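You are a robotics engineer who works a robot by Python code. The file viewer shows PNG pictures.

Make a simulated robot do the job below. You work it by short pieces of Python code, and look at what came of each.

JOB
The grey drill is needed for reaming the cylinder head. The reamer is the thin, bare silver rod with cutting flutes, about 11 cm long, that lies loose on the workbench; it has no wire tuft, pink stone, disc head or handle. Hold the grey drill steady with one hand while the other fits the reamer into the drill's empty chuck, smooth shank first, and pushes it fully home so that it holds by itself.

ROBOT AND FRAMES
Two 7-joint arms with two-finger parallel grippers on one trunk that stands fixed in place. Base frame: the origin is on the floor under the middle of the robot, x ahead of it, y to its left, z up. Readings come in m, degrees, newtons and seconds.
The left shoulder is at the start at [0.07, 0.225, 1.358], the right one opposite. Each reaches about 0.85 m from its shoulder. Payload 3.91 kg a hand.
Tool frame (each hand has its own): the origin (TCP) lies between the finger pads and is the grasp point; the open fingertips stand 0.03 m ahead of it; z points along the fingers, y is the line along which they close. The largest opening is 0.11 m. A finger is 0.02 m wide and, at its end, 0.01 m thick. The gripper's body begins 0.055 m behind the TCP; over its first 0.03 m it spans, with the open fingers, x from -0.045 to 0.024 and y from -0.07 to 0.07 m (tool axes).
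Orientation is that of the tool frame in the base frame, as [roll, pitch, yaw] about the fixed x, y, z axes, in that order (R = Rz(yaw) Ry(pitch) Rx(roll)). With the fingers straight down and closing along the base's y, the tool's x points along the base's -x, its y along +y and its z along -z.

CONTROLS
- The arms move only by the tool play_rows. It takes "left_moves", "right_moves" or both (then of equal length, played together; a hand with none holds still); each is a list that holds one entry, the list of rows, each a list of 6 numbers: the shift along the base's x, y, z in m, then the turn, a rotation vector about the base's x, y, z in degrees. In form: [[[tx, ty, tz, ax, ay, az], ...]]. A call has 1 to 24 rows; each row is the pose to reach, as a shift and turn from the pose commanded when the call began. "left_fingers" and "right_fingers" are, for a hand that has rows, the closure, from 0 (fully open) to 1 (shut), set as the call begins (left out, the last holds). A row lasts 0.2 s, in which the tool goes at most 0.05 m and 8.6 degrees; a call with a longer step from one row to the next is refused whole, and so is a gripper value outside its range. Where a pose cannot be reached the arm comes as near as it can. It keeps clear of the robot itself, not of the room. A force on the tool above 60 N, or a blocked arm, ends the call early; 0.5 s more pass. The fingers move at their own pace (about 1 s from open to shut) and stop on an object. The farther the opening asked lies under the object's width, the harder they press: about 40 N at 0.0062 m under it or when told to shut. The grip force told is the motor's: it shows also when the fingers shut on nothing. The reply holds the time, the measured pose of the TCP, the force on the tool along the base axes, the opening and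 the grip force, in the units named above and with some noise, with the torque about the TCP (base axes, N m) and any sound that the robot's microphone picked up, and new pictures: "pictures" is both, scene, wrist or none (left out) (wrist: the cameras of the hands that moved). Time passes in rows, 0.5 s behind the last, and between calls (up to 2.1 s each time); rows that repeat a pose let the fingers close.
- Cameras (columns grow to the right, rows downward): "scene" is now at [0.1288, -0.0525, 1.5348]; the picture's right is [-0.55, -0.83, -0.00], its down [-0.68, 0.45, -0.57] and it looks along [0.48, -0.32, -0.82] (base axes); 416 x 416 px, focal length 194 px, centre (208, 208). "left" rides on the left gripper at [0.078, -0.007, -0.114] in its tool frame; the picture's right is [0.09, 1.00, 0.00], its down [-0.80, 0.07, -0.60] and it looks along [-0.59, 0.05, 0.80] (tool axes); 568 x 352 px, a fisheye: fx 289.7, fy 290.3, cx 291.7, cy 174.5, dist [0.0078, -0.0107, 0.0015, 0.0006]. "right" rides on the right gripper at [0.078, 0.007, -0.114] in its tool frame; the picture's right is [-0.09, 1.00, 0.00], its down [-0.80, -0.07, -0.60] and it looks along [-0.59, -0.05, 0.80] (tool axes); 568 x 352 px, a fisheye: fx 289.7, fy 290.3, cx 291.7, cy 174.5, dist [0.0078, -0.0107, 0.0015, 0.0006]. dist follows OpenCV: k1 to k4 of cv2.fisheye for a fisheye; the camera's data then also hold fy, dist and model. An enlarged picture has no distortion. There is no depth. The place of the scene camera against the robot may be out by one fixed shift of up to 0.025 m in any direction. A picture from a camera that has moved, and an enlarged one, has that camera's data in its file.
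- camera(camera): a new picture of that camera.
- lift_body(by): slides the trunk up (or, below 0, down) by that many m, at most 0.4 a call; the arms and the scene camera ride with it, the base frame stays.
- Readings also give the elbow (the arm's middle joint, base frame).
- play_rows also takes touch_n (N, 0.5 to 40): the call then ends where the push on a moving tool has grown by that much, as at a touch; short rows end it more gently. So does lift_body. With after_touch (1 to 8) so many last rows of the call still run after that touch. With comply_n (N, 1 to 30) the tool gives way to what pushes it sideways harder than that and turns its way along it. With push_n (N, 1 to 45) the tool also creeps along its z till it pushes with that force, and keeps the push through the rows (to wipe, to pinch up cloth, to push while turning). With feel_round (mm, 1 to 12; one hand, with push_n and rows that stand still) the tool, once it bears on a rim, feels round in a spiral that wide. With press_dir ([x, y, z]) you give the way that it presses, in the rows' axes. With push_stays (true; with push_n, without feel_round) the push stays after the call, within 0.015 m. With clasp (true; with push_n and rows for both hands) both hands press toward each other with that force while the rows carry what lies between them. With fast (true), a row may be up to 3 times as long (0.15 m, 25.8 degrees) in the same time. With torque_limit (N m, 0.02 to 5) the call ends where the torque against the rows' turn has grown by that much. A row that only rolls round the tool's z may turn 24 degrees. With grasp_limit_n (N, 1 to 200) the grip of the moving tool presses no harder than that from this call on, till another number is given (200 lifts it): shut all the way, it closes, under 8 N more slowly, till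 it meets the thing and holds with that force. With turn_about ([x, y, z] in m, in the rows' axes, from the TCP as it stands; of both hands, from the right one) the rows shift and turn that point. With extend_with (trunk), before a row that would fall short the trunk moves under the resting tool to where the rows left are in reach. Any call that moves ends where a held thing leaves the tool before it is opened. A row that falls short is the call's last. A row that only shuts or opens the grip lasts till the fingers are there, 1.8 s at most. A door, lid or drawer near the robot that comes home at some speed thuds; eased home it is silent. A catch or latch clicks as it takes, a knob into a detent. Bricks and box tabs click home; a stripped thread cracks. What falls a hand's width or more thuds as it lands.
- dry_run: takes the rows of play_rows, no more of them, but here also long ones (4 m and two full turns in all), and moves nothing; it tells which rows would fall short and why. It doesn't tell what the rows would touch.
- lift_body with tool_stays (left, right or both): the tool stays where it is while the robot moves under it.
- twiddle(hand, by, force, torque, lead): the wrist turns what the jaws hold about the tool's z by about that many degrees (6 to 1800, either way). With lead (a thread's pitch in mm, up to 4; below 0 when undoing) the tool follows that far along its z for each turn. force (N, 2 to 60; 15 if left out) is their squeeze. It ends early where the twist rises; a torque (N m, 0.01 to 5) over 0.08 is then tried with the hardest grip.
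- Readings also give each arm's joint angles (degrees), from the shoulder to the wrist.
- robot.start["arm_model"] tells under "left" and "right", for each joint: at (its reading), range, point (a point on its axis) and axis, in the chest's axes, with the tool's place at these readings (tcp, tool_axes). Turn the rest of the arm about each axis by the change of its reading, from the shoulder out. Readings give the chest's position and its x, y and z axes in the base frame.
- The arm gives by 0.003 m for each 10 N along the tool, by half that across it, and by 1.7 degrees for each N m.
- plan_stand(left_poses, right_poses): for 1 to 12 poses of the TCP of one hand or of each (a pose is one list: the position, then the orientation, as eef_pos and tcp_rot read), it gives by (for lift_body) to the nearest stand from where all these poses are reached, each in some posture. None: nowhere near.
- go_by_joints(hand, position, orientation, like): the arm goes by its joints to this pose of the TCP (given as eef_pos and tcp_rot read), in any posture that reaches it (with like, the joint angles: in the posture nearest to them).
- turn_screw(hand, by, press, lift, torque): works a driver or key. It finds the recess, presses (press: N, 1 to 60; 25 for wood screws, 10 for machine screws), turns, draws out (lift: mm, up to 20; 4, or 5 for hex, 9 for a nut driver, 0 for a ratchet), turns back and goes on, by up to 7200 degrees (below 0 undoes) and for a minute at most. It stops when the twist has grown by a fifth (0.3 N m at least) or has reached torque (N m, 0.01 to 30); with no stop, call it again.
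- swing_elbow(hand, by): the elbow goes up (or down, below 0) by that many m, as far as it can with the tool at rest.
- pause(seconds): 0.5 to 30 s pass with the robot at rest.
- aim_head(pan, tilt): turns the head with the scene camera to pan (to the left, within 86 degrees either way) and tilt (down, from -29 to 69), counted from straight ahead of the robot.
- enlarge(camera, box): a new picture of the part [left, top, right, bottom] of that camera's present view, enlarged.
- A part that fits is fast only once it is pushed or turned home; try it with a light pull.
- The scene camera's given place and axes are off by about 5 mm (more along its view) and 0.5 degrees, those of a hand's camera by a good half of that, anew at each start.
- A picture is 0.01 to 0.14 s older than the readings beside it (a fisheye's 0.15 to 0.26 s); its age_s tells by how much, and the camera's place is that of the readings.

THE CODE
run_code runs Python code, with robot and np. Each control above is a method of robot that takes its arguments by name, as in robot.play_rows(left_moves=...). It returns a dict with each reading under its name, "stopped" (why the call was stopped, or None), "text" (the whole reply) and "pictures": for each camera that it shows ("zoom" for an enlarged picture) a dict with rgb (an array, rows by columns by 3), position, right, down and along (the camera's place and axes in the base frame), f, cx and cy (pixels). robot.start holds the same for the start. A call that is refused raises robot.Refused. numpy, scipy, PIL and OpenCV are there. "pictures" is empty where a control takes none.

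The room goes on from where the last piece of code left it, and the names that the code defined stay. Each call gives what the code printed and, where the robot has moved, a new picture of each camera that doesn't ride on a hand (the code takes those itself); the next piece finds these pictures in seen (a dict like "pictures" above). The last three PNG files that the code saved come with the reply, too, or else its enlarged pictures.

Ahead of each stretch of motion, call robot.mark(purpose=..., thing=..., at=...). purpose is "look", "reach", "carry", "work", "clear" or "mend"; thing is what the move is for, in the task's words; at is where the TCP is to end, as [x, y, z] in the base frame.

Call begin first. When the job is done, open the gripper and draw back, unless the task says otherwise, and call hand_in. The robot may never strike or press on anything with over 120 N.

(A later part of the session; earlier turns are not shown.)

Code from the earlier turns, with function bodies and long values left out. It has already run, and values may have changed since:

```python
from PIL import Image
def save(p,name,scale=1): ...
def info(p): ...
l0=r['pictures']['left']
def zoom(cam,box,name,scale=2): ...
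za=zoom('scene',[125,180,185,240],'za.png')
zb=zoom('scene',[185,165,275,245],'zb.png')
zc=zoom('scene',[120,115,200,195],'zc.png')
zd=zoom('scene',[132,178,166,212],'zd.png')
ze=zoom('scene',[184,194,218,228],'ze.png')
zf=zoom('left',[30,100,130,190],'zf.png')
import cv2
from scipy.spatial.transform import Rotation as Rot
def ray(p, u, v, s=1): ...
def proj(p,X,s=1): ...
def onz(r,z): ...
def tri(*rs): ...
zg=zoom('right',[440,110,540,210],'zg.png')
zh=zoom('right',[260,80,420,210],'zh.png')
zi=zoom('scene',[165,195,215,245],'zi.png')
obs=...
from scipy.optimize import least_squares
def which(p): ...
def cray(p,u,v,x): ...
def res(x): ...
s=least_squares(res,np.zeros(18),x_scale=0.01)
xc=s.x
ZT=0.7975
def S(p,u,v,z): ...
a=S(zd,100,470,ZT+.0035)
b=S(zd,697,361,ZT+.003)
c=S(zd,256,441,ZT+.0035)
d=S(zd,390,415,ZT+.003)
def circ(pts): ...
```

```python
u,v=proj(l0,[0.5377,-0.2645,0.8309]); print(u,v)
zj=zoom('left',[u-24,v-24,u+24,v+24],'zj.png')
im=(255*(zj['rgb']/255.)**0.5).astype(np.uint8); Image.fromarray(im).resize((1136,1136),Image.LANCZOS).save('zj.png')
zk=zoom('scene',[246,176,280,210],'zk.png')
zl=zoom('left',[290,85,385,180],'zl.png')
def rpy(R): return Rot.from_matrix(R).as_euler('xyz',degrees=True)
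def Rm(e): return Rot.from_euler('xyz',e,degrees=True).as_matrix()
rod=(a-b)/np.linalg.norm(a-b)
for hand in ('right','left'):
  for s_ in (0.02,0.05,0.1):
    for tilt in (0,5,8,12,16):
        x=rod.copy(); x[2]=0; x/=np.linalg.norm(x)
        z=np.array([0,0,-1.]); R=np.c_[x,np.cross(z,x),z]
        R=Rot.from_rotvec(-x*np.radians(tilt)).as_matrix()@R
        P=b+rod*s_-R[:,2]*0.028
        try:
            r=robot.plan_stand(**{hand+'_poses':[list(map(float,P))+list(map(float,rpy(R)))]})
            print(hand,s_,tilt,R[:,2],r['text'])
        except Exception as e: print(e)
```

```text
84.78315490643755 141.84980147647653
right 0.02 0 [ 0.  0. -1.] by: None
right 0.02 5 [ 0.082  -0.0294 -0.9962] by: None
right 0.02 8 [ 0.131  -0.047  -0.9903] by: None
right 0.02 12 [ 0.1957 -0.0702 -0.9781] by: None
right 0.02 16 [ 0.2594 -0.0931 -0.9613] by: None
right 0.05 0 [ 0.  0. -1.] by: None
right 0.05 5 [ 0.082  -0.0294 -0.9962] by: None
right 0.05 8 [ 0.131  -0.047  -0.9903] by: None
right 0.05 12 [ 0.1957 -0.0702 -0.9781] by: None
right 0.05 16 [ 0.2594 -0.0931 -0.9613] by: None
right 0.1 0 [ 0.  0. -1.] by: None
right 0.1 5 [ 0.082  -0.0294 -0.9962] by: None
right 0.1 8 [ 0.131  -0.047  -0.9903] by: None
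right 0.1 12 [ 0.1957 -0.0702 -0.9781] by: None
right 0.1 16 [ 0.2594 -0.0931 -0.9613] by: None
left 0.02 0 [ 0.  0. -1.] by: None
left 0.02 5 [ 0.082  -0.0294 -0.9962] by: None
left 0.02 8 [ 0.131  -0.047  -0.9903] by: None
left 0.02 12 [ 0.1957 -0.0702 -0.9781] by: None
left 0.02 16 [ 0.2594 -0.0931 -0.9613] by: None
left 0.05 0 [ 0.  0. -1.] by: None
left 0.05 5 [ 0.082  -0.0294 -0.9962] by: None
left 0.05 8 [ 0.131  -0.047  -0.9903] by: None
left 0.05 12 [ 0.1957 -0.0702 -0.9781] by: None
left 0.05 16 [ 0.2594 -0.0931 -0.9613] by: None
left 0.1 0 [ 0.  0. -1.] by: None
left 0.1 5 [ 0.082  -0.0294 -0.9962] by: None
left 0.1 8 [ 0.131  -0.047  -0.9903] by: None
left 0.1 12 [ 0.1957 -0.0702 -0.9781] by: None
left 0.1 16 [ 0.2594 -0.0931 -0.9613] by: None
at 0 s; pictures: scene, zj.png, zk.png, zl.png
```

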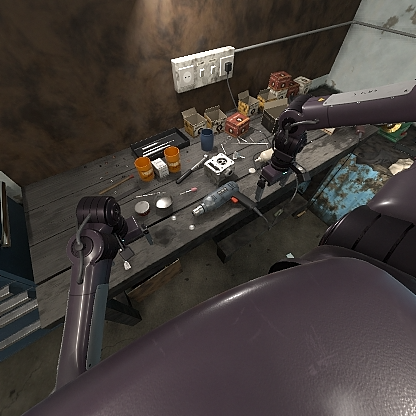

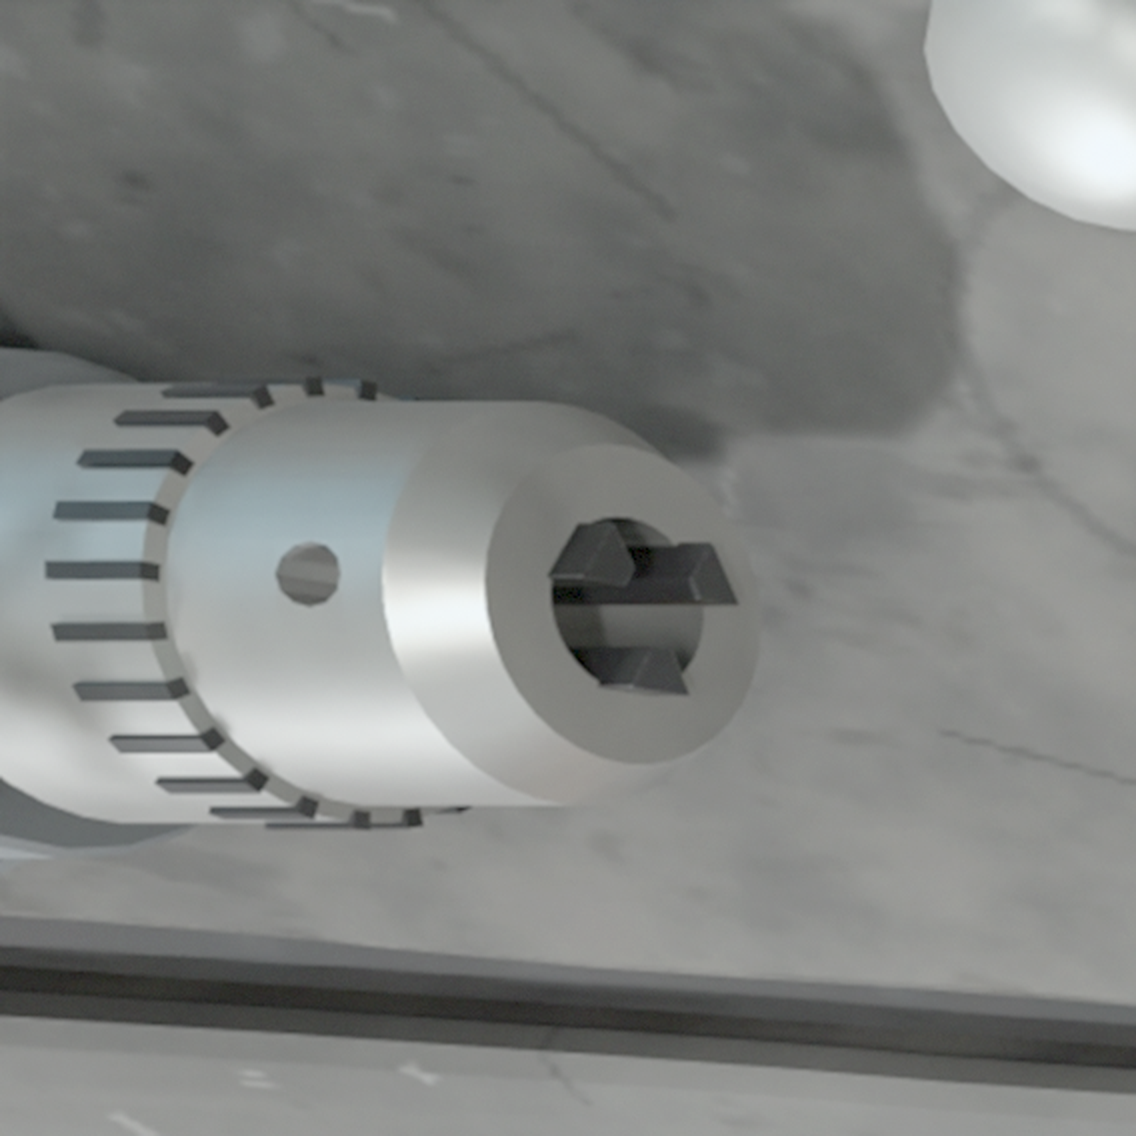

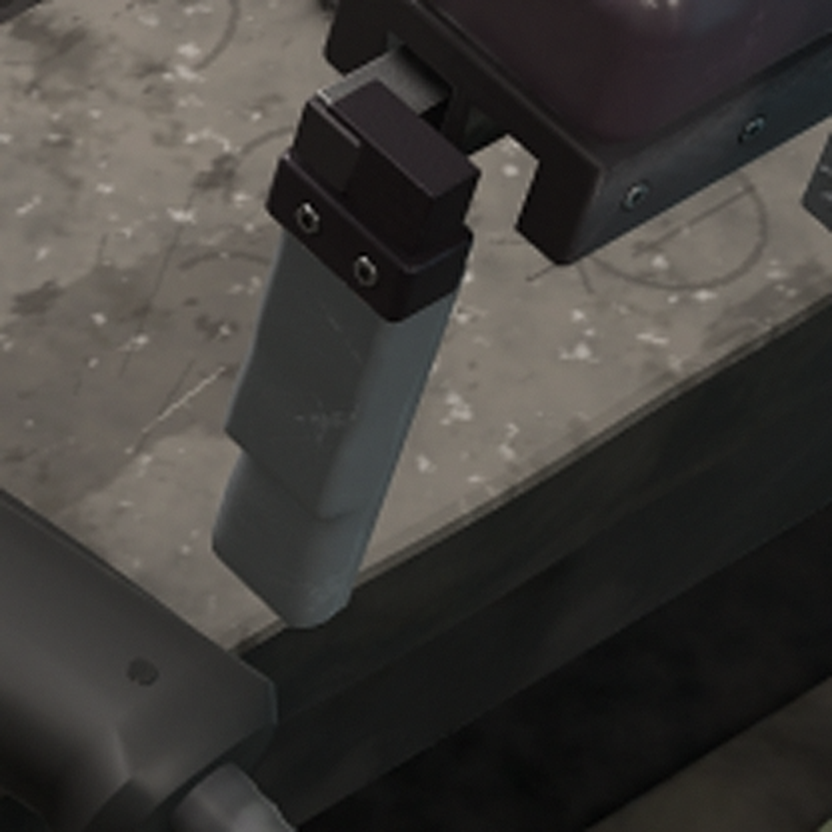

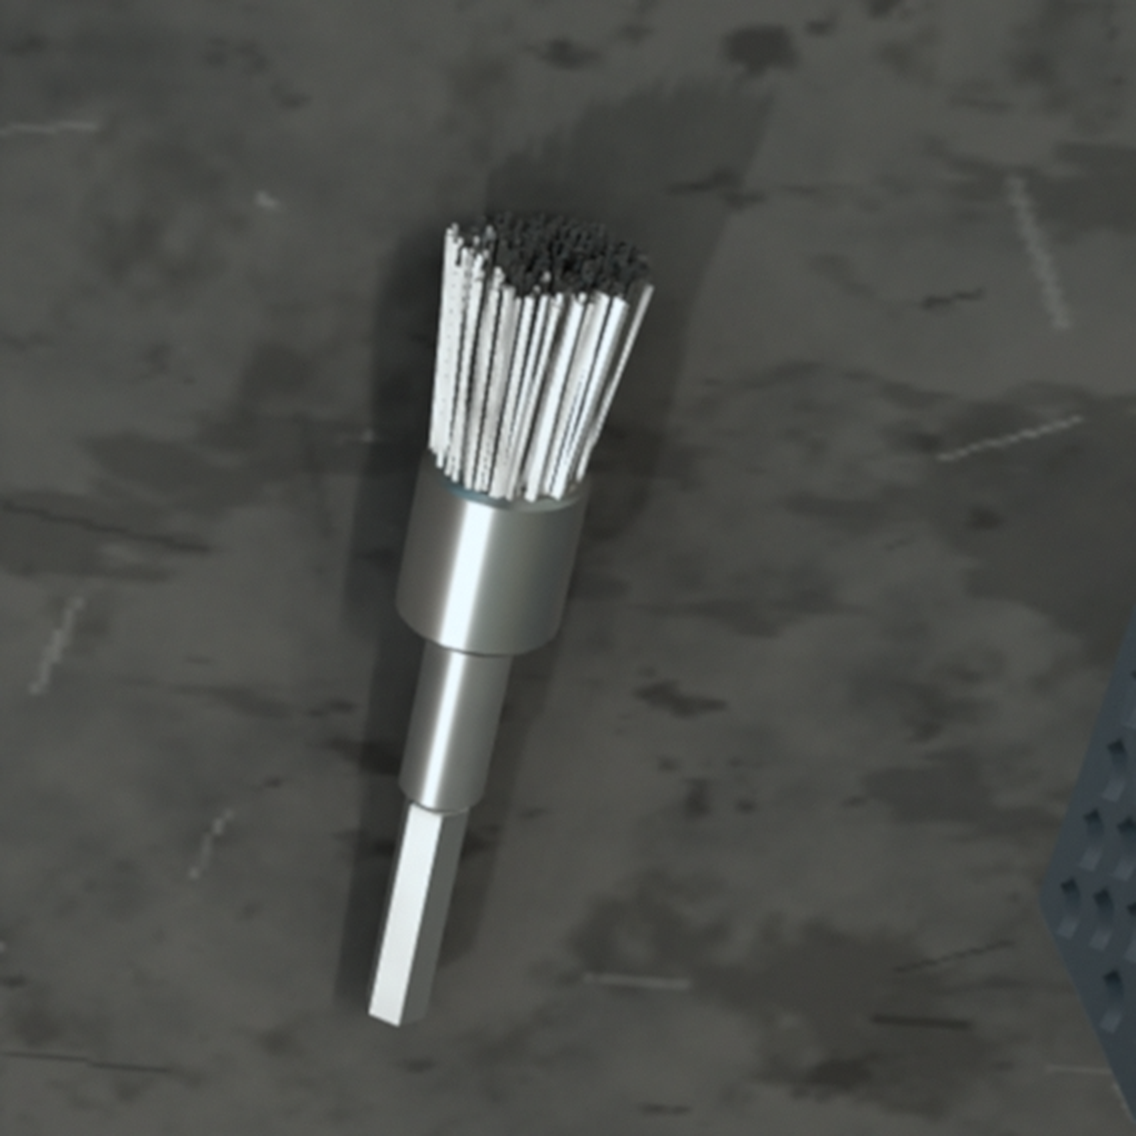

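```python
AM=robot.start['arm_model']; CH0=np.array(robot.start['chest position']); CA=np.array(robot.start['chest axes']).T
def fk(hand,q,ch=None):
    ch=CH0 if ch is None else ch
    m=AM[hand]; R=np.eye(3); t=np.zeros(3); pts=[]
    for i in range(7):
        p=np.array(m['point'][i]); ax=np.array(m['axis'][i]); ax=ax/np.linalg.norm(ax)
        pts.append(R@p+t)
        Ri=Rot.from_rotvec(ax*np.radians(q[i]-m['at'][i])).as_matrix()
        t=R@(p-Ri@p)+t; R=R@Ri
    P=R@np.array(m['tcp'])+t; T=R@np.array(m['tool_axes']).T
    return ch+CA@P, Rot.from_matrix(CA@T).as_matrix(), np.array([ch+CA@p for p in pts])
for h in ('left','right'):
    P,T,pts=fk(h,AM[h]['at']); print(P,rpy(T),pts[3],pts[1])
for e in (2,4,6,8,10,14,20,30):
    P,T,pts=fk('right',[90,0,0,e,0,-85,0]); print(e,np.linalg.norm(pts[5]-pts[1]),np.linalg.norm(P-pts[5]))
for x_ in (0.5,0.6,0.65,0.68,0.7,0.72):
    for yaw in (180,70,250):
        r=robot.plan_stand(right_poses=[[x_,-0.19,0.83,180,0,yaw]]); print(x_,yaw,r['text'])
for tilt in (10,20,30,40,50):
    R=Rot.from_rotvec([0,-np.radians(tilt),0]).as_matrix()@Rm([180,0,180])
    r=robot.plan_stand(right_poses=[[0.75,-0.19,0.83]+list(map(float,rpy(R)))]); print(tilt,R[:,2],r['text'])
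r=robot.dry_run(right_moves=[[[0.1,0.1,0.1,0,0,0],[0.3,0.3,0.15,0,0,0],[0.34,0.3,0.15,0,0,0],[0.36,0.3,0.15,0,0,0]]]); print(r['text'], r.keys())
```

```text
[ 0.4412 -0.0014  0.9907] [-179.914     0.126   179.9772] [0.1461 0.1751 1.0708] [0.0706 0.2245 1.3575]
[ 0.375  -0.5068  1.006 ] [-179.9255    0.1146  179.9857] [ 0.1255 -0.5158  1.4136] [ 0.0706 -0.2255  1.3576]
2 0.6605579729479027 0.19000486806510913
4 0.660957827814663 0.19000485976124698
6 0.6611580021051787 0.1900048502682553
8 0.6611584333261127 0.19000483963231501
10 0.6609591213214461 0.19000482790517587
14 0.659961578684384 0.19000480141060813
20 0.6569707699025401 0.19000475506869172
30 0.6480246190842962 0.19000466540727576
0.5 180 by: -0.1
0.5 70 by: -0.1
0.5 250 by: -0.1
0.6 180 by: -0.3
0.6 70 by: -0.3
0.6 250 by: -0.3
0.65 180 by: -0.3
0.65 70 by: -0.3
0.65 250 by: -0.3
0.68 180 by: -0.3
0.68 70 by: -0.3
0.68 250 by: -0.3
0.7 180 by: None
0.7 70 by: None
0.7 250 by: None
0.72 180 by: None
0.72 70 by: None
0.72 250 by: None
10 [ 0.1736  0.     -0.9848] by: None
20 [ 0.342   0.     -0.9397] by: -0.3
30 [ 0.5    0.    -0.866] by: -0.3
40 [ 0.6428  0.     -0.766 ] by: -0.4
50 [ 0.766   0.     -0.6428] by: -0.4
right hand would fall short: row 2, 3, 4 (row 2: joint 1, 2 at its end (1 is at the shoulder); short by 0.124 m and 0.0 degrees; no clear posture reaches the last pose from here; it does with the tool turned by [21.0, -21.0, 0.0] degrees about the base axes; with extend_with the robot looks for a place from which the rows are in reach) dict_keys(['stopped', 'text', 'right hand would fall short', 'pictures'])
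at 0 s; pictures: scene
```

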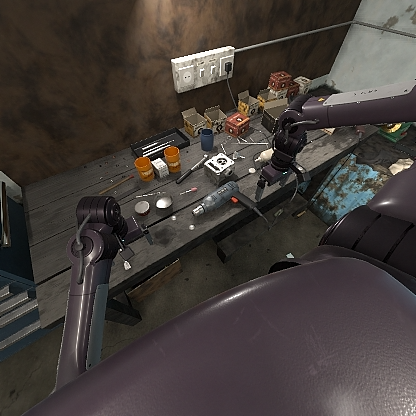

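```python
PL=np.array(robot.start['left_eef_pos']); PR=np.array(robot.start['right_eef_pos'])
rows=[[*(np.array([x_,0.21,1.167])-PL),0,0,0] for x_ in (0.62,0.66,0.68,0.69,0.70,0.71,0.72,0.725,0.73,0.735,0.74,0.75)]
for n in range(3,len(rows)+1):
    r=robot.dry_run(left_moves=[[list(map(float,x)) for x in rows[:n]]]); print(round(rows[n-1][0]+PL[0],3),r['text'])
rows=[[*(np.array([x_,-0.19,1.167])-PR),0,0,0] for x_ in (0.62,0.66,0.68,0.69,0.70,0.71,0.72,0.725,0.73,0.735,0.74,0.75)]
for n in range(1,len(rows)+1):
    r=robot.dry_run(right_moves=[[list(map(float,x)) for x in rows[:n]]]); print(round(rows[n-1][0]+PR[0],3),r['text'])
```

```text
0.68 left hand would fall short: row 1, 2, 3 (row 1: the arm would meet the robot's body; short by 0.312 m and 0.0 degrees; the last pose is in reach with the trunk moved by -0.05 m; with extend_with the robot looks for a place from which the rows are in reach)
0.69 left hand would fall short: row 1, 2, 3, 4 (row 1: the arm would meet the robot's body; short by 0.312 m and 0.0 degrees; the last pose is in reach with the trunk moved by -0.05 m; with extend_with the robot looks for a place from which the rows are in reach)
0.7 left hand would fall short: row 1, 2, 3, 4, 5 (row 1: the arm would meet the robot's body; short by 0.312 m and 0.0 degrees; another posture of the arm reaches the last pose; with extend_with the robot looks for a place from which the rows are in reach)
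0.71 left hand would fall short: row 1, 2, 3, 4, 5, 6 (row 1: the arm would meet the robot's body; short by 0.312 m and 0.0 degrees; another posture of the arm reaches the last pose; with extend_with the robot looks for a place from which the rows are in reach)
0.72 left hand would fall short: row 1, 2, 3, 4, 5, 6, 7 (row 1: the arm would meet the robot's body; short by 0.312 m and 0.0 degrees; another posture of the arm reaches the last pose; with extend_with the robot looks for a place from which the rows are in reach)
0.725 left hand would fall short: row 1, 2, 3, 4, 5, 6, 7, 8 (row 1: the arm would meet the robot's body; short by 0.312 m and 0.0 degrees; another posture of the arm reaches the last pose; with extend_with the robot looks for a place from which the rows are in reach)
0.73 left hand would fall short: row 1, 2, 3, 4, 5, 6, 7, 8, 9 (row 1: the arm would meet the robot's body; short by 0.312 m and 0.0 degrees; another posture of the arm reaches the last pose; with extend_with the robot looks for a place from which the rows are in reach)
0.735 left hand would fall short: row 1, 2, 3, 4, 5, 6, 7, 8, 9, 10 (row 1: the arm would meet the robot's body; short by 0.312 m and 0.0 degrees; no clear posture reaches the last pose from here; it does with the tool turned by [0.0, -15.0, 0.0] degrees about the base axes; with extend_with the robot looks for a place from which the rows are in reach)
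0.74 left hand would fall short: row 1, 2, 3, 4, 5, 6, 7, 8, 9, 10, 11 (row 1: the arm would meet the robot's body; short by 0.312 m and 0.0 degrees; no clear posture reaches the last pose from here; it does with the tool turned by [21.0, -21.0, 0.0] degrees about the base axes; with extend_with the robot looks for a place from which the rows are in reach)
0.75 left hand would fall short: row 1, 2, 3, 4, 5, 6, 7, 8, 9, 10, 11, 12 (row 1: the arm would meet the robot's body; short by 0.312 m and 0.0 degrees; no clear posture reaches the last pose from here; it does with the tool turned by [0.0, -30.0, 0.0] degrees about the base axes; with extend_with the robot looks for a place from which the rows are in reach)
0.62 right hand would fall short: row 1 (row 1: joint 1, 2 at its end (1 is at the shoulder); short by 0.082 m and 0.0 degrees; another posture of the arm reaches the last pose; with extend_with the robot looks for a place from which the rows are in reach)
0.66 right hand would fall short: row 1, 2 (row 1: joint 1, 2 at its end (1 is at the shoulder); short by 0.082 m and 0.0 degrees; another posture of the arm reaches the last pose; with extend_with the robot looks for a place from which the rows are in reach)
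0.68 right hand would fall short: row 1, 2, 3 (row 1: joint 1, 2 at its end (1 is at the shoulder); short by 0.082 m and 0.0 degrees; another posture of the arm reaches the last pose; with extend_with the robot looks for a place from which the rows are in reach)
0.69 right hand would fall short: row 1, 2, 3, 4 (row 1: joint 1, 2 at its end (1 is at the shoulder); short by 0.082 m and 0.0 degrees; the last pose is in reach with the trunk moved by -0.05 m; with extend_with the robot looks for a place from which the rows are in reach)
0.7 right hand would fall short: row 1, 2, 3, 4, 5 (row 1: joint 1, 2 at its end (1 is at the shoulder); short by 0.082 m and 0.0 degrees; another posture of the arm reaches the last pose; with extend_with the robot looks for a place from which the rows are in reach)
0.71 right hand would fall short: row 1, 2, 3, 4, 5, 6 (row 1: joint 1, 2 at its end (1 is at the shoulder); short by 0.082 m and 0.0 degrees; another posture of the arm reaches the last pose; with extend_with the robot looks for a place from which the rows are in reach)
0.72 right hand would fall short: row 1, 2, 3, 4, 5, 6, 7 (row 1: joint 1, 2 at its end (1 is at the shoulder); short by 0.082 m and 0.0 degrees; another posture of the arm reaches the last pose; with extend_with the robot looks for a place from which the rows are in reach)
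0.725 right hand would fall short: row 1, 2, 3, 4, 5, 6, 7, 8 (row 1: joint 1, 2 at its end (1 is at the shoulder); short by 0.082 m and 0.0 degrees; another posture of the arm reaches the last pose; with extend_with the robot looks for a place from which the rows are in reach)
0.73 right hand would fall short: row 1, 2, 3, 4, 5, 6, 7, 8, 9 (row 1: joint 1, 2 at its end (1 is at the shoulder); short by 0.082 m and 0.0 degrees; another posture of the arm reaches the last pose; with extend_with the robot looks for a place from which the rows are in reach)
0.735 right hand would fall short: row 1, 2, 3, 4, 5, 6, 7, 8, 9, 10 (row 1: joint 1, 2 at its end (1 is at the shoulder); short by 0.082 m and 0.0 degrees; no clear posture reaches the last pose from here; it does with the tool turned by [0.0, -15.0, 0.0] degrees about the base axes; with extend_with the robot looks for a place from which the rows are in reach)
0.74 right hand would fall short: row 1, 2, 3, 4, 5, 6, 7, 8, 9, 10, 11 (row 1: joint 1, 2 at its end (1 is at the shoulder); short by 0.082 m and 0.0 degrees; no clear posture reaches the last pose from here; it does with the tool turned by [21.0, -21.0, 0.0] degrees about the base axes; with extend_with the robot looks for a place from which the rows are in reach)
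0.75 right hand would fall short: row 1, 2, 3, 4, 5, 6, 7, 8, 9, 10, 11, 12 (row 1: joint 1, 2 at its end (1 is at the shoulder); short by 0.082 m and 0.0 degrees; no clear posture reaches the last pose from here; it does with the tool turned by [21.0, -21.0, 0.0] degrees about the base axes; with extend_with the robot looks for a place from which the rows are in reach)
at 0 s; pictures: scene
```

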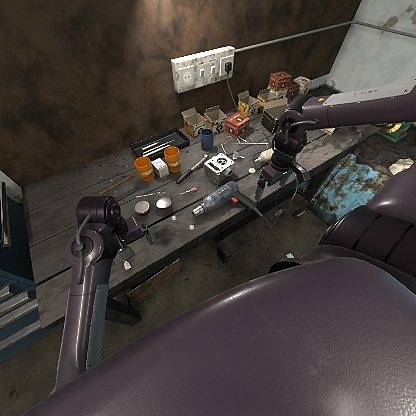

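```python
zm=zoom('scene',[0,170,200,370],'zm.png')
zn=zoom('left',[420,100,568,350],'zn.png',1.5)
Image.fromarray((255*(zm['rgb']/255.)**0.6).astype(np.uint8)).resize((832,832),Image.LANCZOS).save('zm.png')
zo=zoom('scene',[170,100,330,260],'zo.png')
print('bench corner',onz(ray(l0,1062,233,2),ZT))
```

```text
bench corner [0.4545 0.3499 0.7975]
at 0 s; pictures: zn.png, zm.png, zo.png
```

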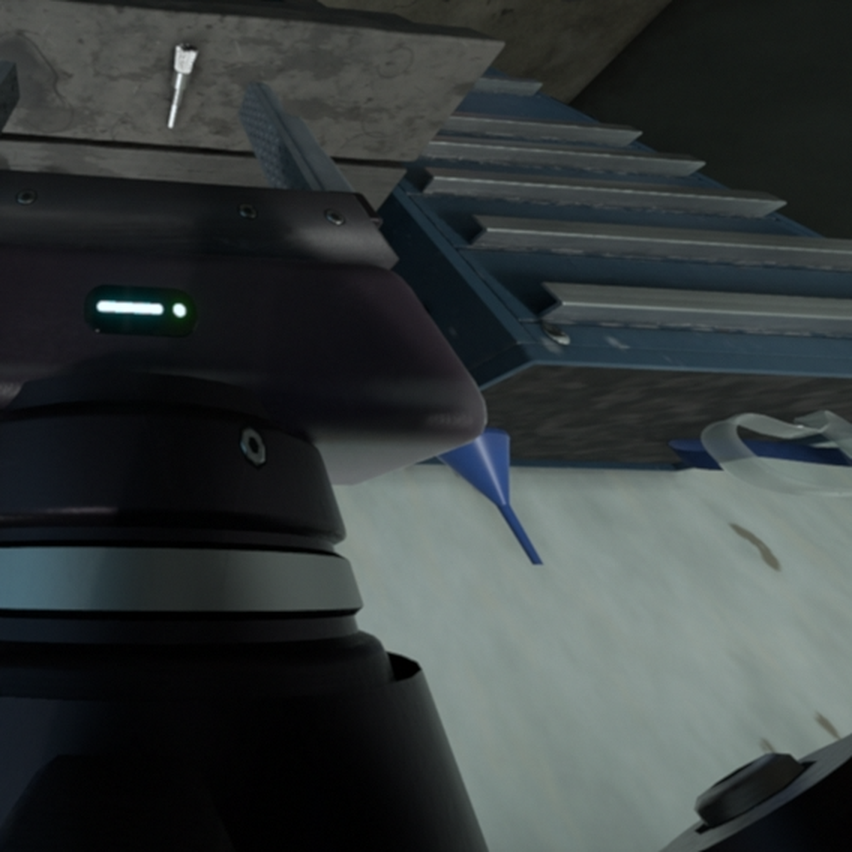

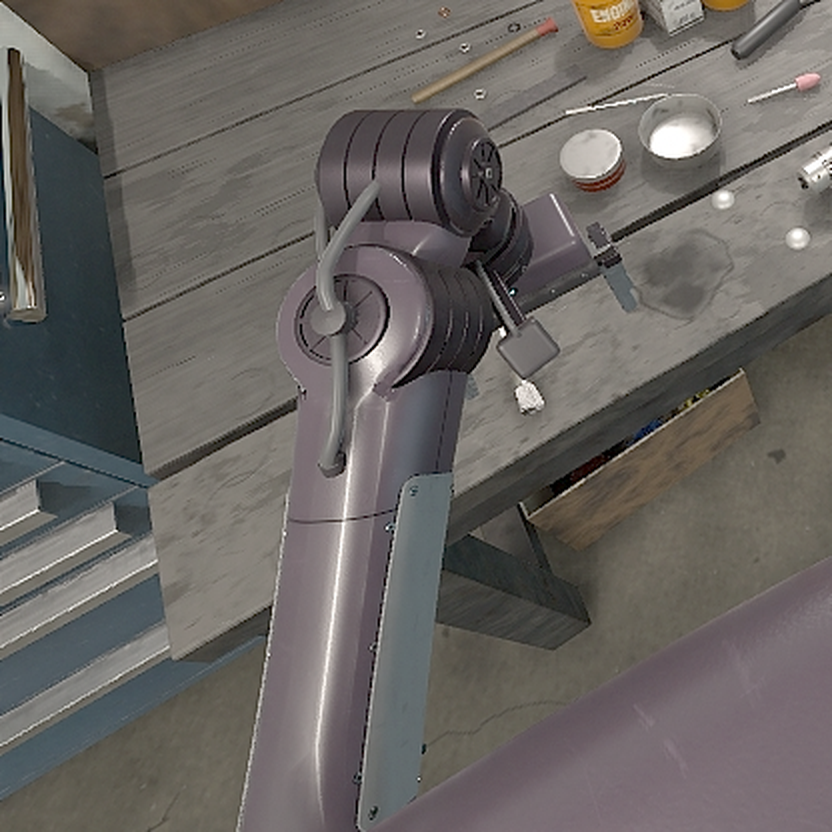

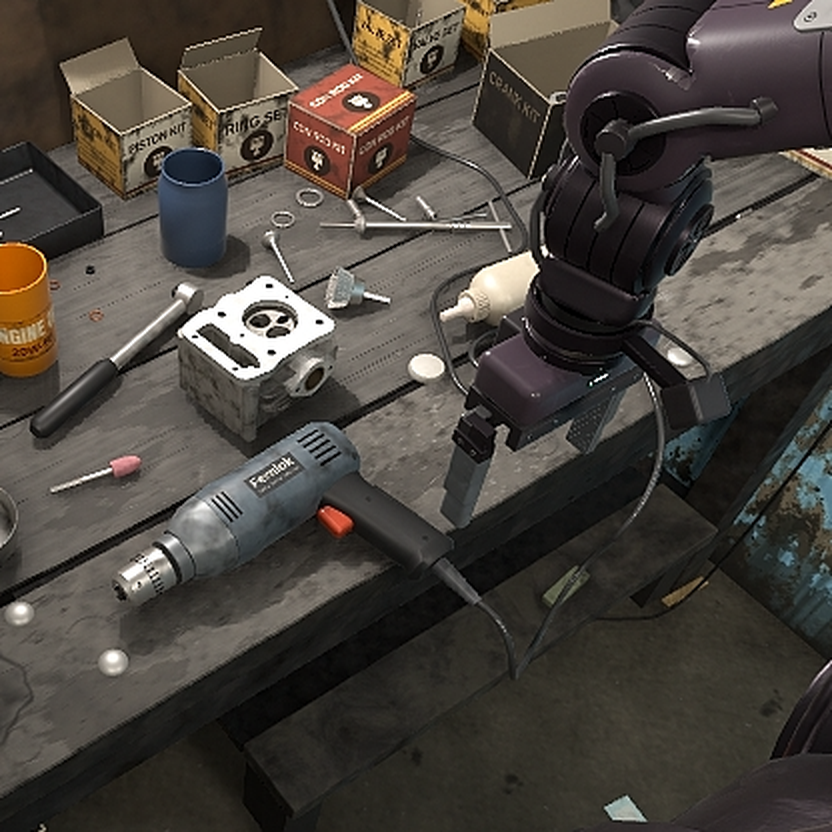

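```python
def unit(v): v=np.array(v,float); return v/np.linalg.norm(v)
def onplane(r,P,n): o,d=r; return o+d*((P-o)@n)/(d@n)
def axd(h,e): h,e=np.radians([h,e]); return np.array([np.cos(h)*np.cos(e),np.sin(h)*np.cos(e),np.sin(e)])
def linedist(r,P,A): o,d=r; n=unit(np.cross(d,A)); return abs((P-o)@n)
sil_ch=[(zj,420,402),(zj,520,402),(zj,480,806),(zj,560,806),(ze,205,389),(ze,265,351),(ze,305,558),(ze,380,510),(zg,180,627),(zg,215,626)]
sil_sl=[(zj,100,386),(zj,200,823),(zf,480,493),(zf,520,690),(ze,360,277),(ze,460,464)]
sil_col=[(zf,390,475),(zf,430,707),(ze,410,227),(ze,540,432)]
face=[(zj,487,585),(zj,610,445),(zj,760,625),(zj,640,764),(zj,520,487),(zj,530,700),(zj,715,735)]
def r2(x):
    C=x[:3];A=axd(x[3],x[4]);o=[]
    for L,r in ((sil_ch,x[5]),(sil_sl,x[6]),(sil_col,x[7])): o+=[linedist(cray(p,u,v,xc),C,A)-r for p,u,v in L]
    o+=[np.linalg.norm(onplane(cray(p,u,v,xc),C,A)-C)-x[8] for p,u,v in face]
    return np.array(o)*1000
s=least_squares(r2,[0.5367,-0.2662,0.831,97,0,0.015,0.016,0.02,0.012],x_scale=[.001]*3+[1,1]+[.001]*4); print(s.x,np.round(s.fun,2))
C0=s.x[:3];A0=axd(*s.x[3:5])
e1=unit(np.cross(A0,[0,0,1]));e2=np.cross(e1,A0)
for off in (0.003,0.004,0.005):
    print(off)
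    for J in ([(612,523),(635,567),(620,586),(584,578)],[(738,604),(698,600),(692,578),(711,543)],[(632,687),(652,651),(673,653),(689,695)]):
        q=np.array([onplane(cray(zj,u,v,xc),C0+off*A0,A0)-C0 for u,v in J]); q=np.c_[q@e1,q@e2]*1000
        print(np.round(np.hypot(*q.T),1),np.round(np.degrees(np.arctan2(q[:,1],q[:,0]))))
print('body radius',[round(linedist(cray(p,u,v,xc),C0,A0),4) for p,u,v in [(zb,230,305),(zb,320,247),(zb,390,204),(zb,300,440),(zb,380,385),(zh,620,740),(zh,800,710),(zf,80,392),(zf,100,790)]])
```

```text
[ 0.5376 -0.2675  0.829  94.9501 -0.2659  0.0171  0.0185  0.0217  0.0134] [-0.13 -0.16 -0.03 -0.01 -0.08 -0.14  0.23  0.47  0.29 -0.46 -0.18 -0.11
 -0.12 -0.04  0.4   0.05  0.06 -0.03 -0.04  0.01  0.09 -0.02 -0.03  0.16
 -0.08 -0.1  -0.01]
0.003
[8.  4.  4.5 8. ] [176. 169. 138. 134.]
[7.5 3.4 3.7 7.5] [ -61.  -67.  -98. -106.]
[8.1 4.4 4.1 7.8] [60. 54. 26. 19.]
0.004
[8.7 4.9 5.7 9.1] [169. 158. 134. 132.]
[6.3 2.2 2.9 6.7] [ -61.  -71. -112. -113.]
[8.8 5.  4.2 7.7] [67. 67. 42. 28.]
0.005
[ 9.4  5.8  6.8 10.2] [164. 151. 131. 131.]
[5.1 1.  2.3 6. ] [ -61.  -81. -136. -121.]
[9.5 5.8 4.6 7.7] [73. 76. 57. 37.]
body radius [np.float64(0.0388), np.float64(0.0395), np.float64(0.0392), np.float64(0.0345), np.float64(0.0341), np.float64(0.0348), np.float64(0.0357), np.float64(0.0369), np.float64(0.0372)]
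at 0 s; pictures: none, as the robot has not moved
```

```python
def ik(hand,P,R,q0,ch,w=0.002):
    lo,hi=np.array(AM[hand]['range']).T; q0=np.clip(np.array(q0,float),lo+.1,hi-.1)
    def f(q):
        p,T,_=fk(hand,q,ch); return np.r_[(p-P)*1000,np.degrees(Rot.from_matrix(T@R.T).as_rotvec())*3,(q-q0)*w]
    s=least_squares(f,q0,bounds=(lo,hi)); return s.x,np.linalg.norm(s.fun[:6])
def chz(z): return np.array([CH0[0],CH0[1],z])
def frame(x,z): z=unit(z); x=unit(x-z*(x@z)); return np.c_[x,np.cross(z,x),z]
def rv(ax,deg): return Rot.from_rotvec(unit(ax)*np.radians(deg)).as_matrix()
DN=np.array([0,0,-1.])
rodh=unit([rod[0],rod[1],0]); tipP=b.copy(); shankP=a.copy()
def Rpick(t): return frame(-rodh,rv(rodh,-t)@DN)
G=tipP+0.018*rodh
for t in (5,6,7,8):
    for zc_ in (1.02,1.04,1.06):
        R=Rpick(t);P=G-R[:,2]*0.0285
        q,e=ik('right',P,R,[80,0,0,20,0,-90,-67],chz(zc_)); print(t,zc_,np.round(q),round(e,2))
Rh=Rpick(16); Ph=np.array([0.715,-0.18,0.935])
for zc_ in (1.357,1.25,1.15,1.03):
    q,e=ik('right',Ph,Rh,[60,0,0,30,0,-80,-67],chz(zc_)); print('hover',zc_,np.round(q),round(e,2))
qh,e=ik('right',Ph,Rh,[60,0,0,30,0,-80,-67],CH0)
q0=np.array(AM['right']['at'])
for t in np.linspace(0,1,11):
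    p,T,pts=fk('right',q0+(qh-q0)*t); print(p,T[:,2],pts[3],round(np.linalg.norm(np.cross(p-PR,unit(Ph-PR))),3))
def handover(Gl,psi,rl,rr,beta,el=0):
    a_=axd(psi,el); dn=unit(DN-a_*(a_@DN))
    nl=rv(a_,-rl)@dn; nr=rv(a_,rr)@dn
    zl_=a_*np.cos(np.radians(beta))+nl*np.sin(np.radians(beta)); RL=frame(a_,zl_); RR=frame(-a_,nr)
    return Gl-0.012*zl_,RL,Gl-0.036*a_-0.0285*nr,RR
for Gl,psi,rl,rr in (([0.56,-0.08,0.98],-20,60,60),([0.56,-0.10,0.98],-35,55,65),([0.58,-0.12,0.98],-50,40,80),([0.6,-0.15,1.0],-70,20,100)):
    pl,RL,pr,RR=handover(np.array(Gl),psi,rl,rr,55)
    ql,e1_=ik('left',pl,RL,[40,10,-20,70,0,-60,0],chz(1.03)); qr,e2_=ik('right',pr,RR,[40,10,0,80,0,-70,0],chz(1.03))
    print(psi,'L',np.round(ql),round(e1_,1),fk('left',ql,chz(1.03))[2][3],RL[:,2],RL[:,0],'R',np.round(qr),round(e2_,1),fk('right',qr,chz(1.03))[2][3])
ain=-unit([A0[0],A0[1],0]); zl_=ain*np.cos(np.radians(55))+DN*np.sin(np.radians(55)); RI=frame(ain,zl_)
for zc_ in (1.03,1.15):
  for q7 in (-150,0,150):
    ql,e=ik('left',C0-ain*0.04-0.012*zl_,RI,[60,0,-20,50,0,-80,q7],chz(zc_)); print('insert',np.round(ql),round(e,1),fk('left',ql,chz(zc_))[2][3])
  for sg in (1,-1):
    qr,e=ik('right',C0+ain*0.15+[0,0,0.012],frame(sg*ain,DN),[60,20,0,70,0,-100,0],chz(zc_)); print('drill',sg,np.round(qr),round(e,1),fk('right',qr,chz(zc_))[2][3])
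```

```text
5 1.02 [ 86.  -3.  -2.   7.   0. -88. -67.] 2.93
5 1.04 [ 84.  -3.  -2.   7.   0. -86. -67.] 3.18
5 1.06 [ 83.  -3.  -2.   7.   0. -84. -67.] 3.84
6 1.02 [ 86.  -4.  -3.   7.   0. -87. -66.] 0.59
6 1.04 [ 84.  -3.  -3.   7.   0. -86. -66.] 0.84
6 1.06 [ 82.  -3.  -3.   7.   0. -84. -66.] 1.5
7 1.02 [ 80.  -3.  -3.  17.   0. -91. -66.] 0.0
7 1.04 [ 79.  -3.  -4.  16.   0. -89. -66.] 0.0
7 1.06 [ 79.  -3.  -4.  14.   0. -86. -66.] 0.0
8 1.02 [ 77.  -3.  -4.  23.   0. -93. -66.] 0.0
8 1.04 [ 76.  -3.  -4.  22.   0. -91. -66.] 0.0
8 1.06 [ 75.  -3.  -4.  21.   0. -88. -66.] 0.0
hover 1.357 [ 50.  -3. -11.  33.   5. -69. -65.] 0.0
hover 1.25 [ 50.  -1. -11.  51.   3. -86. -64.] 0.0
hover 1.15 [ 56.  -1. -10.  57.   1. -98. -64.] 0.0
hover 1.03 [  68.   -2.   -8.   55.   -0. -109.  -64.] 0.0
[ 0.375  -0.5068  1.006 ] [ 0.002  -0.0013 -1.    ] [ 0.1255 -0.5158  1.4136] 0.004
[ 0.4312 -0.5452  1.0059] [ 0.2654 -0.0248 -0.9638] [ 0.0965 -0.5249  1.3687] 0.063
[ 0.4748 -0.5824  1.0033] [ 0.4588 -0.0921 -0.8837] [ 0.0812 -0.5233  1.3172] 0.12
[ 0.5084 -0.6106  0.9918] [ 0.5709 -0.182  -0.8006] [ 0.0813 -0.511   1.264 ] 0.164
[ 0.5372 -0.6214  0.9695] [ 0.6097 -0.2684 -0.7458] [ 0.0963 -0.4886  1.2143] 0.194
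[ 0.5669 -0.6083  0.9395] [ 0.5952 -0.3278 -0.7337] [ 0.1245 -0.4568  1.1732] 0.21
[ 0.6008 -0.5675  0.9091] [ 0.5491 -0.345  -0.7612] [ 0.1622 -0.4167  1.1444] 0.212
[ 0.6384 -0.4989  0.8874] [ 0.4875 -0.3168 -0.8136] [ 0.2052 -0.3698  1.1307] 0.195
[ 0.6749 -0.4064  0.8824] [ 0.418  -0.2524 -0.8727] [ 0.2481 -0.3178  1.1331] 0.156
[ 0.7031 -0.2971  0.8984] [ 0.3421 -0.1702 -0.9241] [ 0.2859 -0.2624  1.151 ] 0.09
[ 0.715 -0.18   0.935] [ 0.2594 -0.0931 -0.9613] [ 0.3138 -0.2057  1.1819] 0.0
-20 L [ 62.  21. -36.  95. -68.  -8. -39.] 0.0 [0.3294 0.321  0.9114] [ 0.2964 -0.8628 -0.4096] [0.9396 0.1866 0.2868] R [  32.  -23.   -4.  122.   51. -115.   -1.] 55.9 [ 0.234  -0.107   0.8073]
-35 L [ 69.  13. -35.  78. -79.  -0. -55.] 0.0 [0.3521 0.2805 0.9404] [ 0.085  -0.8786 -0.4698] [ 0.9405 -0.085   0.329 ] R [  31.  -23.   -2.  125.   55. -115.    2.] 20.9 [ 0.2308 -0.1077  0.8047]
-50 L [ 88.   5. -50.  52. -84.  10. -78.] 0.0 [0.3711 0.2355 1.0311] [-0.0347 -0.7778 -0.6275] [ 0.809  -0.3905  0.4394] R [  33.  -23.    0.  124.   84. -111.  -21.] 12.8 [ 0.2363 -0.1085  0.8082]
-70 L [  61.  -23.  -29.   76.   73. -115.  102.] 91.8 [0.3168 0.0983 0.9125] [-0.0671 -0.6348 -0.7698] [ 0.4645 -0.7027  0.539 ] R [  5. -23.   9. 128. -37. -35.  92.] 0.0 [ 0.1159 -0.1113  0.7558]
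insert [  67.  -19.  -31.   46.  -84.  -42. -137.] 0.0 [0.3343 0.116  0.9348]
insert [  45.  -23.  -47.   77.   84. -115.   75.] 75.8 [0.2718 0.0936 0.849 ]
insert [  45.  -23.  -47.   77.   84. -115.   75.] 75.8 [0.2718 0.0936 0.849 ]
drill 1 [  34.   13.   18.   92.    0. -115. -117.] 46.6 [ 0.2508 -0.2974  0.8005]
drill -1 [  34.   13.   18.   92.    0. -115.   63.] 46.6 [ 0.2508 -0.2974  0.8005]
insert [  46.  -23.  -19.   47.  -64.  -60. -170.] 0.0 [0.2799 0.1013 0.9729]
insert [ 34. -23. -19.  60. -51. -64. 172.] 27.1 [0.2393 0.1013 0.9339]
insert [ 34. -23. -19.  60. -51. -64. 172.] 27.1 [0.2393 0.1013 0.9339]
drill 1 [  35.    6.   32.   78.  -33. -115.  -94.] 0.0 [ 0.2549 -0.2666  0.9162]
drill -1 [  31.   18.    5.   78.   33. -115.   41.] 0.0 [ 0.2325 -0.3224  0.9161]
at 0 s; pictures: none, as the robot has not moved
```

```python
import time
_M={h:(np.array(AM[h]['point']),np.array([unit(v) for v in AM[h]['axis']]),np.array(AM[h]['at']),np.array(AM[h]['tcp']),Rot.from_matrix(np.array(AM[h]['tool_axes']).T).as_matrix(),np.array(AM[h]['range'])) for h in AM}
def skew(a): return np.array([[0,-a[2],a[1]],[a[2],0,-a[0]],[-a[1],a[0],0]])
def bfk(h,Q,ch):
    p,ax,at,tcp,TA,_=_M[h]; n=len(Q); R=np.tile(CA,(n,1,1)); t=np.tile(ch,(n,1)); Ps=[];As=[]
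    for i in range(7):
        Ps.append(R@p[i]+t); As.append(R@ax[i]); K=skew(ax[i]); th=np.radians(Q[:,i]-at[i])[:,None,None]
        Ri=np.eye(3)+np.sin(th)*K+(1-np.cos(th))*(K@K)
        t=np.einsum('nij,nj->ni',R,p[i]-Ri@p[i])+t; R=R@Ri
    return R@tcp+t,R@TA,np.stack(Ps,1),np.stack(As,1)
def bik(h,P,R,ch,Q=None,n=150,it=50):
    lo,hi=_M[h][5].T
    if Q is None: Q=np.random.default_rng(0).uniform(lo,hi,(n,7))
    Q=np.array(Q,float)
    for k in range(it):
        p,T,Ps,As=bfk(h,Q,ch); e=np.c_[P-p,0.25*Rot.from_matrix(R@T.transpose(0,2,1)).as_rotvec()]
        J=np.concatenate([np.cross(As,p[:,None]-Ps),0.25*As],2).transpose(0,2,1)
        dq=np.degrees((J.transpose(0,2,1)@np.linalg.solve(J@J.transpose(0,2,1)+1e-4*np.eye(6),e[:,:,None]))[:,:,0])
        dq*=np.minimum(1,25/np.abs(dq).max(1,keepdims=True).clip(1e-9)); Q=np.clip(Q+dq,lo,hi)
    ok=np.linalg.norm(e,axis=1)<5e-4
    return Q[ok],Ps[ok][:,3]
def marg(h,Q): lo,hi=_M[h][5].T; return np.minimum(Q-lo,hi-Q).min(1)
def best(h,P,R,ch):
    Q,E=bik(h,P,R,ch)
    if not len(Q): return 'none'
    m=marg(h,Q); i=m.argmax(); return f"n{len(Q)} m{m[i]:.0f} {np.round(Q[i])} el{np.round(E[i],2)}"
def Rins(beta,rho,sg=1):
    n=rv(ain,-rho)@DN; z=ain*np.cos(np.radians(beta))+n*np.sin(np.radians(beta)); return frame(sg*ain,z)
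t0=time.time()
for zc_ in (1.1,1.2,1.28):
    for sg in (1,-1):
      for beta in (40,55,70):
        for rho in (0,-25,-50):
            R=Rins(beta,rho,sg); print(zc_,sg,beta,rho,best('left',C0-ain*0.04-0.012*R[:,2],R,chz(zc_)))
    for sg in (1,-1): print('  drill',zc_,sg,best('right',C0+ain*0.15+[0,0,0.012],frame(sg*ain,DN),chz(zc_)))
print(time.time()-t0)
```

```text
1.1 1 40 0 n41 m27 [  78.    4.  -90.   68.  -39.    9. -112.] el[0.36 0.23 1.04]
1.1 1 40 -25 n56 m32 [  72.    9.  -88.   81.  -30.  -15. -132.] el[0.36 0.25 1.01]
1.1 1 40 -50 n82 m29 [  86.    6. -115.   88.   -0.  -29. -138.] el[0.37 0.24 1.07]
1.1 1 55 0 n36 m17 [  88.   -6.  -97.   59.  -50.   13. -105.] el[0.37 0.17 1.09]
1.1 1 55 -25 n52 m23 [  72.    0.  -80.   76.  -50.  -28. -128.] el[0.36 0.2  1.01]
1.1 1 55 -50 n77 m27 [  72.    4.  -95.   87.  -22.  -47. -145.] el[0.36 0.22 1.01]
1.1 1 70 0 n6 m0 [ 101.  -23. -118.   46.  -49.   33.  -93.] el[0.34 0.09 1.14]
1.1 1 70 -25 n47 m11 [  81.  -12.  -84.   63.  -65.  -30. -115.] el[0.36 0.14 1.06]
1.1 1 70 -50 n62 m18 [  61.   -5.  -81.   80.  -31.  -67. -154.] el[0.33 0.18 0.96]
1.1 -1 40 0 n38 m27 [ 81.   4. -94.  69. -35.  11.  71.] el[0.37 0.23 1.05]
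1.1 -1 40 -25 n53 m32 [ 72.   9. -87.  81. -30. -15.  47.] el[0.36 0.25 1.01]
1.1 -1 40 -50 n70 m34 [ 62.  11. -88.  88.  -8. -30.  14.] el[0.33 0.26 0.96]
1.1 -1 55 0 n37 m17 [ 87.  -6. -95.  58. -51.  12.  73.] el[0.37 0.17 1.08]
1.1 -1 55 -25 n47 m23 [ 77.   0. -86.  76. -47. -24.  58.] el[0.36 0.21 1.03]
1.1 -1 55 -50 n64 m28 [ 60.   5. -83.  87. -17. -51.  15.] el[0.33 0.23 0.95]
1.1 -1 70 0 n7 m0 [ 100.  -23. -116.   44.  -52.   31.   85.] el[0.34 0.09 1.14]
1.1 -1 70 -25 n38 m11 [ 78. -12. -81.  62. -66. -33.  62.] el[0.35 0.14 1.04]
1.1 -1 70 -50 n52 m18 [ 56.  -5. -78.  81. -20. -70.  11.] el[0.32 0.18 0.94]
  drill 1.1 1 n46 m18 [110.  -5. 123.  74.  65.  28. 106.] el[ 0.36 -0.22  1.19]
  drill 1.1 -1 n33 m14 [116.  -2. 133.  77.  53.  35. -81.] el[ 0.35 -0.23  1.22]
1.2 1 40 0 n55 m23 [  68.   -0.  -93.   57.  -33.   11. -122.] el[0.35 0.2  1.09]
1.2 1 40 -25 n62 m29 [  64.    6.  -95.   71.  -18.  -11. -141.] el[0.34 0.23 1.07]
1.2 1 40 -50 n81 m25 [  72.    2. -120.   75.   11.  -25. -147.] el[0.35 0.22 1.1 ]
1.2 1 55 0 n41 m13 [  76.  -10.  -98.   48.  -45.    9. -116.] el[0.35 0.15 1.13]
1.2 1 55 -25 n55 m22 [  62.   -1.  -84.   68.  -36.  -28. -141.] el[0.33 0.2  1.06]
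1.2 1 55 -50 n83 m22 [  69.   -1. -110.   76.   -5.  -42. -148.] el[0.35 0.2  1.09]
1.2 1 70 0 none
1.2 1 70 -25 n48 m11 [  59.  -12.  -74.   57.  -49.  -46. -143.] el[0.32 0.14 1.05]
1.2 1 70 -50 n54 m14 [ 38.  -9. -78.  70.  21. -57. 150.] el[0.25 0.16 0.97]
1.2 -1 40 0 n42 m23 [ 70.  -0. -96.  57. -30.  12.  61.] el[0.35 0.2  1.09]
1.2 -1 40 -25 n58 m29 [ 59.   6. -88.  71. -21. -13.  33.] el[0.33 0.24 1.05]
1.2 -1 40 -50 n72 m31 [ 50.   8. -89.  75.   2. -22.   1.] el[0.3  0.24 1.01]
1.2 -1 55 0 n40 m13 [ 75. -10. -96.  48. -47.   8.  62.] el[0.35 0.15 1.12]
1.2 -1 55 -25 n52 m22 [ 63.  -1. -86.  68. -35. -28.  40.] el[0.34 0.2  1.06]
1.2 -1 55 -50 n67 m25 [ 51.   2. -91.  76.   1. -43.   3.] el[0.31 0.22 1.01]
1.2 -1 70 0 none
1.2 -1 70 -25 n40 m11 [ 59. -12. -74.  57. -49. -46.  38.] el[0.32 0.14 1.06]
1.2 -1 70 -50 n49 m17 [ 50.  -6. -89.  71.   1. -60.   2.] el[0.3  0.17 1.01]
  drill 1.2 1 n67 m19 [ 96.  -4. 122.  67.  62.  18. 110.] el[ 0.37 -0.22  1.22]
  drill 1.2 -1 n48 m16 [ 92.  -6. 115.  65.  68.  12. -66.] el[ 0.37 -0.21  1.2 ]
1.28 1 40 0 n55 m15 [  63.   -8. -102.   40.  -23.   19. -124.] el[0.33 0.17 1.14]
1.28 1 40 -25 n65 m23 [  56.    0.  -97.   57.  -11.   -5. -148.] el[0.32 0.21 1.11]
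1.28 1 40 -50 n70 m19 [  61.   -4. -123.   58.   18.  -18. -150.] el[0.33 0.19 1.13]
1.28 1 55 0 n53 m6 [  69.  -17. -109.   32.  -36.   17. -117.] el[0.33 0.12 1.17]
1.28 1 55 -25 n55 m18 [  54.   -5.  -87.   56.  -25.  -24. -152.] el[0.31 0.18 1.11]
1.28 1 55 -50 n68 m18 [ 31.  -5. -74.  61.  11. -29. 153.] el[0.23 0.18 1.03]
1.28 1 70 0 none
1.28 1 70 -25 n42 m9 [  49.  -14.  -74.   48.  -32.  -44. -162.] el[0.29 0.13 1.1 ]
1.28 1 70 -50 n54 m11 [  55.  -12. -106.   56.   -4.  -51. -157.] el[0.3  0.14 1.11]
1.28 -1 40 0 n44 m15 [  63.   -8. -102.   40.  -24.   19.   56.] el[0.33 0.17 1.14]
1.28 -1 40 -25 n54 m23 [ 52.   0. -90.  56. -15.  -6.  25.] el[0.31 0.21 1.09]
1.28 -1 40 -50 n68 m24 [ 43.   1. -91.  59.   8. -11.  -4.] el[0.28 0.21 1.06]
1.28 -1 55 0 n41 m6 [  70.  -17. -111.   33.  -34.   18.   65.] el[0.33 0.12 1.18]
1.28 -1 55 -25 n53 m18 [ 53.  -5. -86.  56. -25. -24.  27.] el[0.31 0.18 1.1 ]
1.28 -1 55 -50 n64 m20 [ 43.  -3. -92.  61.  10. -32.  -4.] el[0.28 0.19 1.06]
1.28 -1 70 0 none
1.28 -1 70 -25 n41 m9 [ 48. -14. -73.  48. -31. -45.  16.] el[0.29 0.13 1.09]
1.28 -1 70 -50 n42 m12 [ 46. -11. -96.  56.   8. -50.   2.] el[0.28 0.15 1.08]
  drill 1.28 1 n98 m26 [  84.   43. -121.   56.  -57.   15.   14.] el[ 0.3  -0.42  1.25]
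  drill 1.28 -1 n73 m24 [ 34.   9.  11.  55.  60. -91.  11.] el[ 0.25 -0.28  1.05]
2.707514524459839
at 0 s; pictures: none, as the robot has not moved
```

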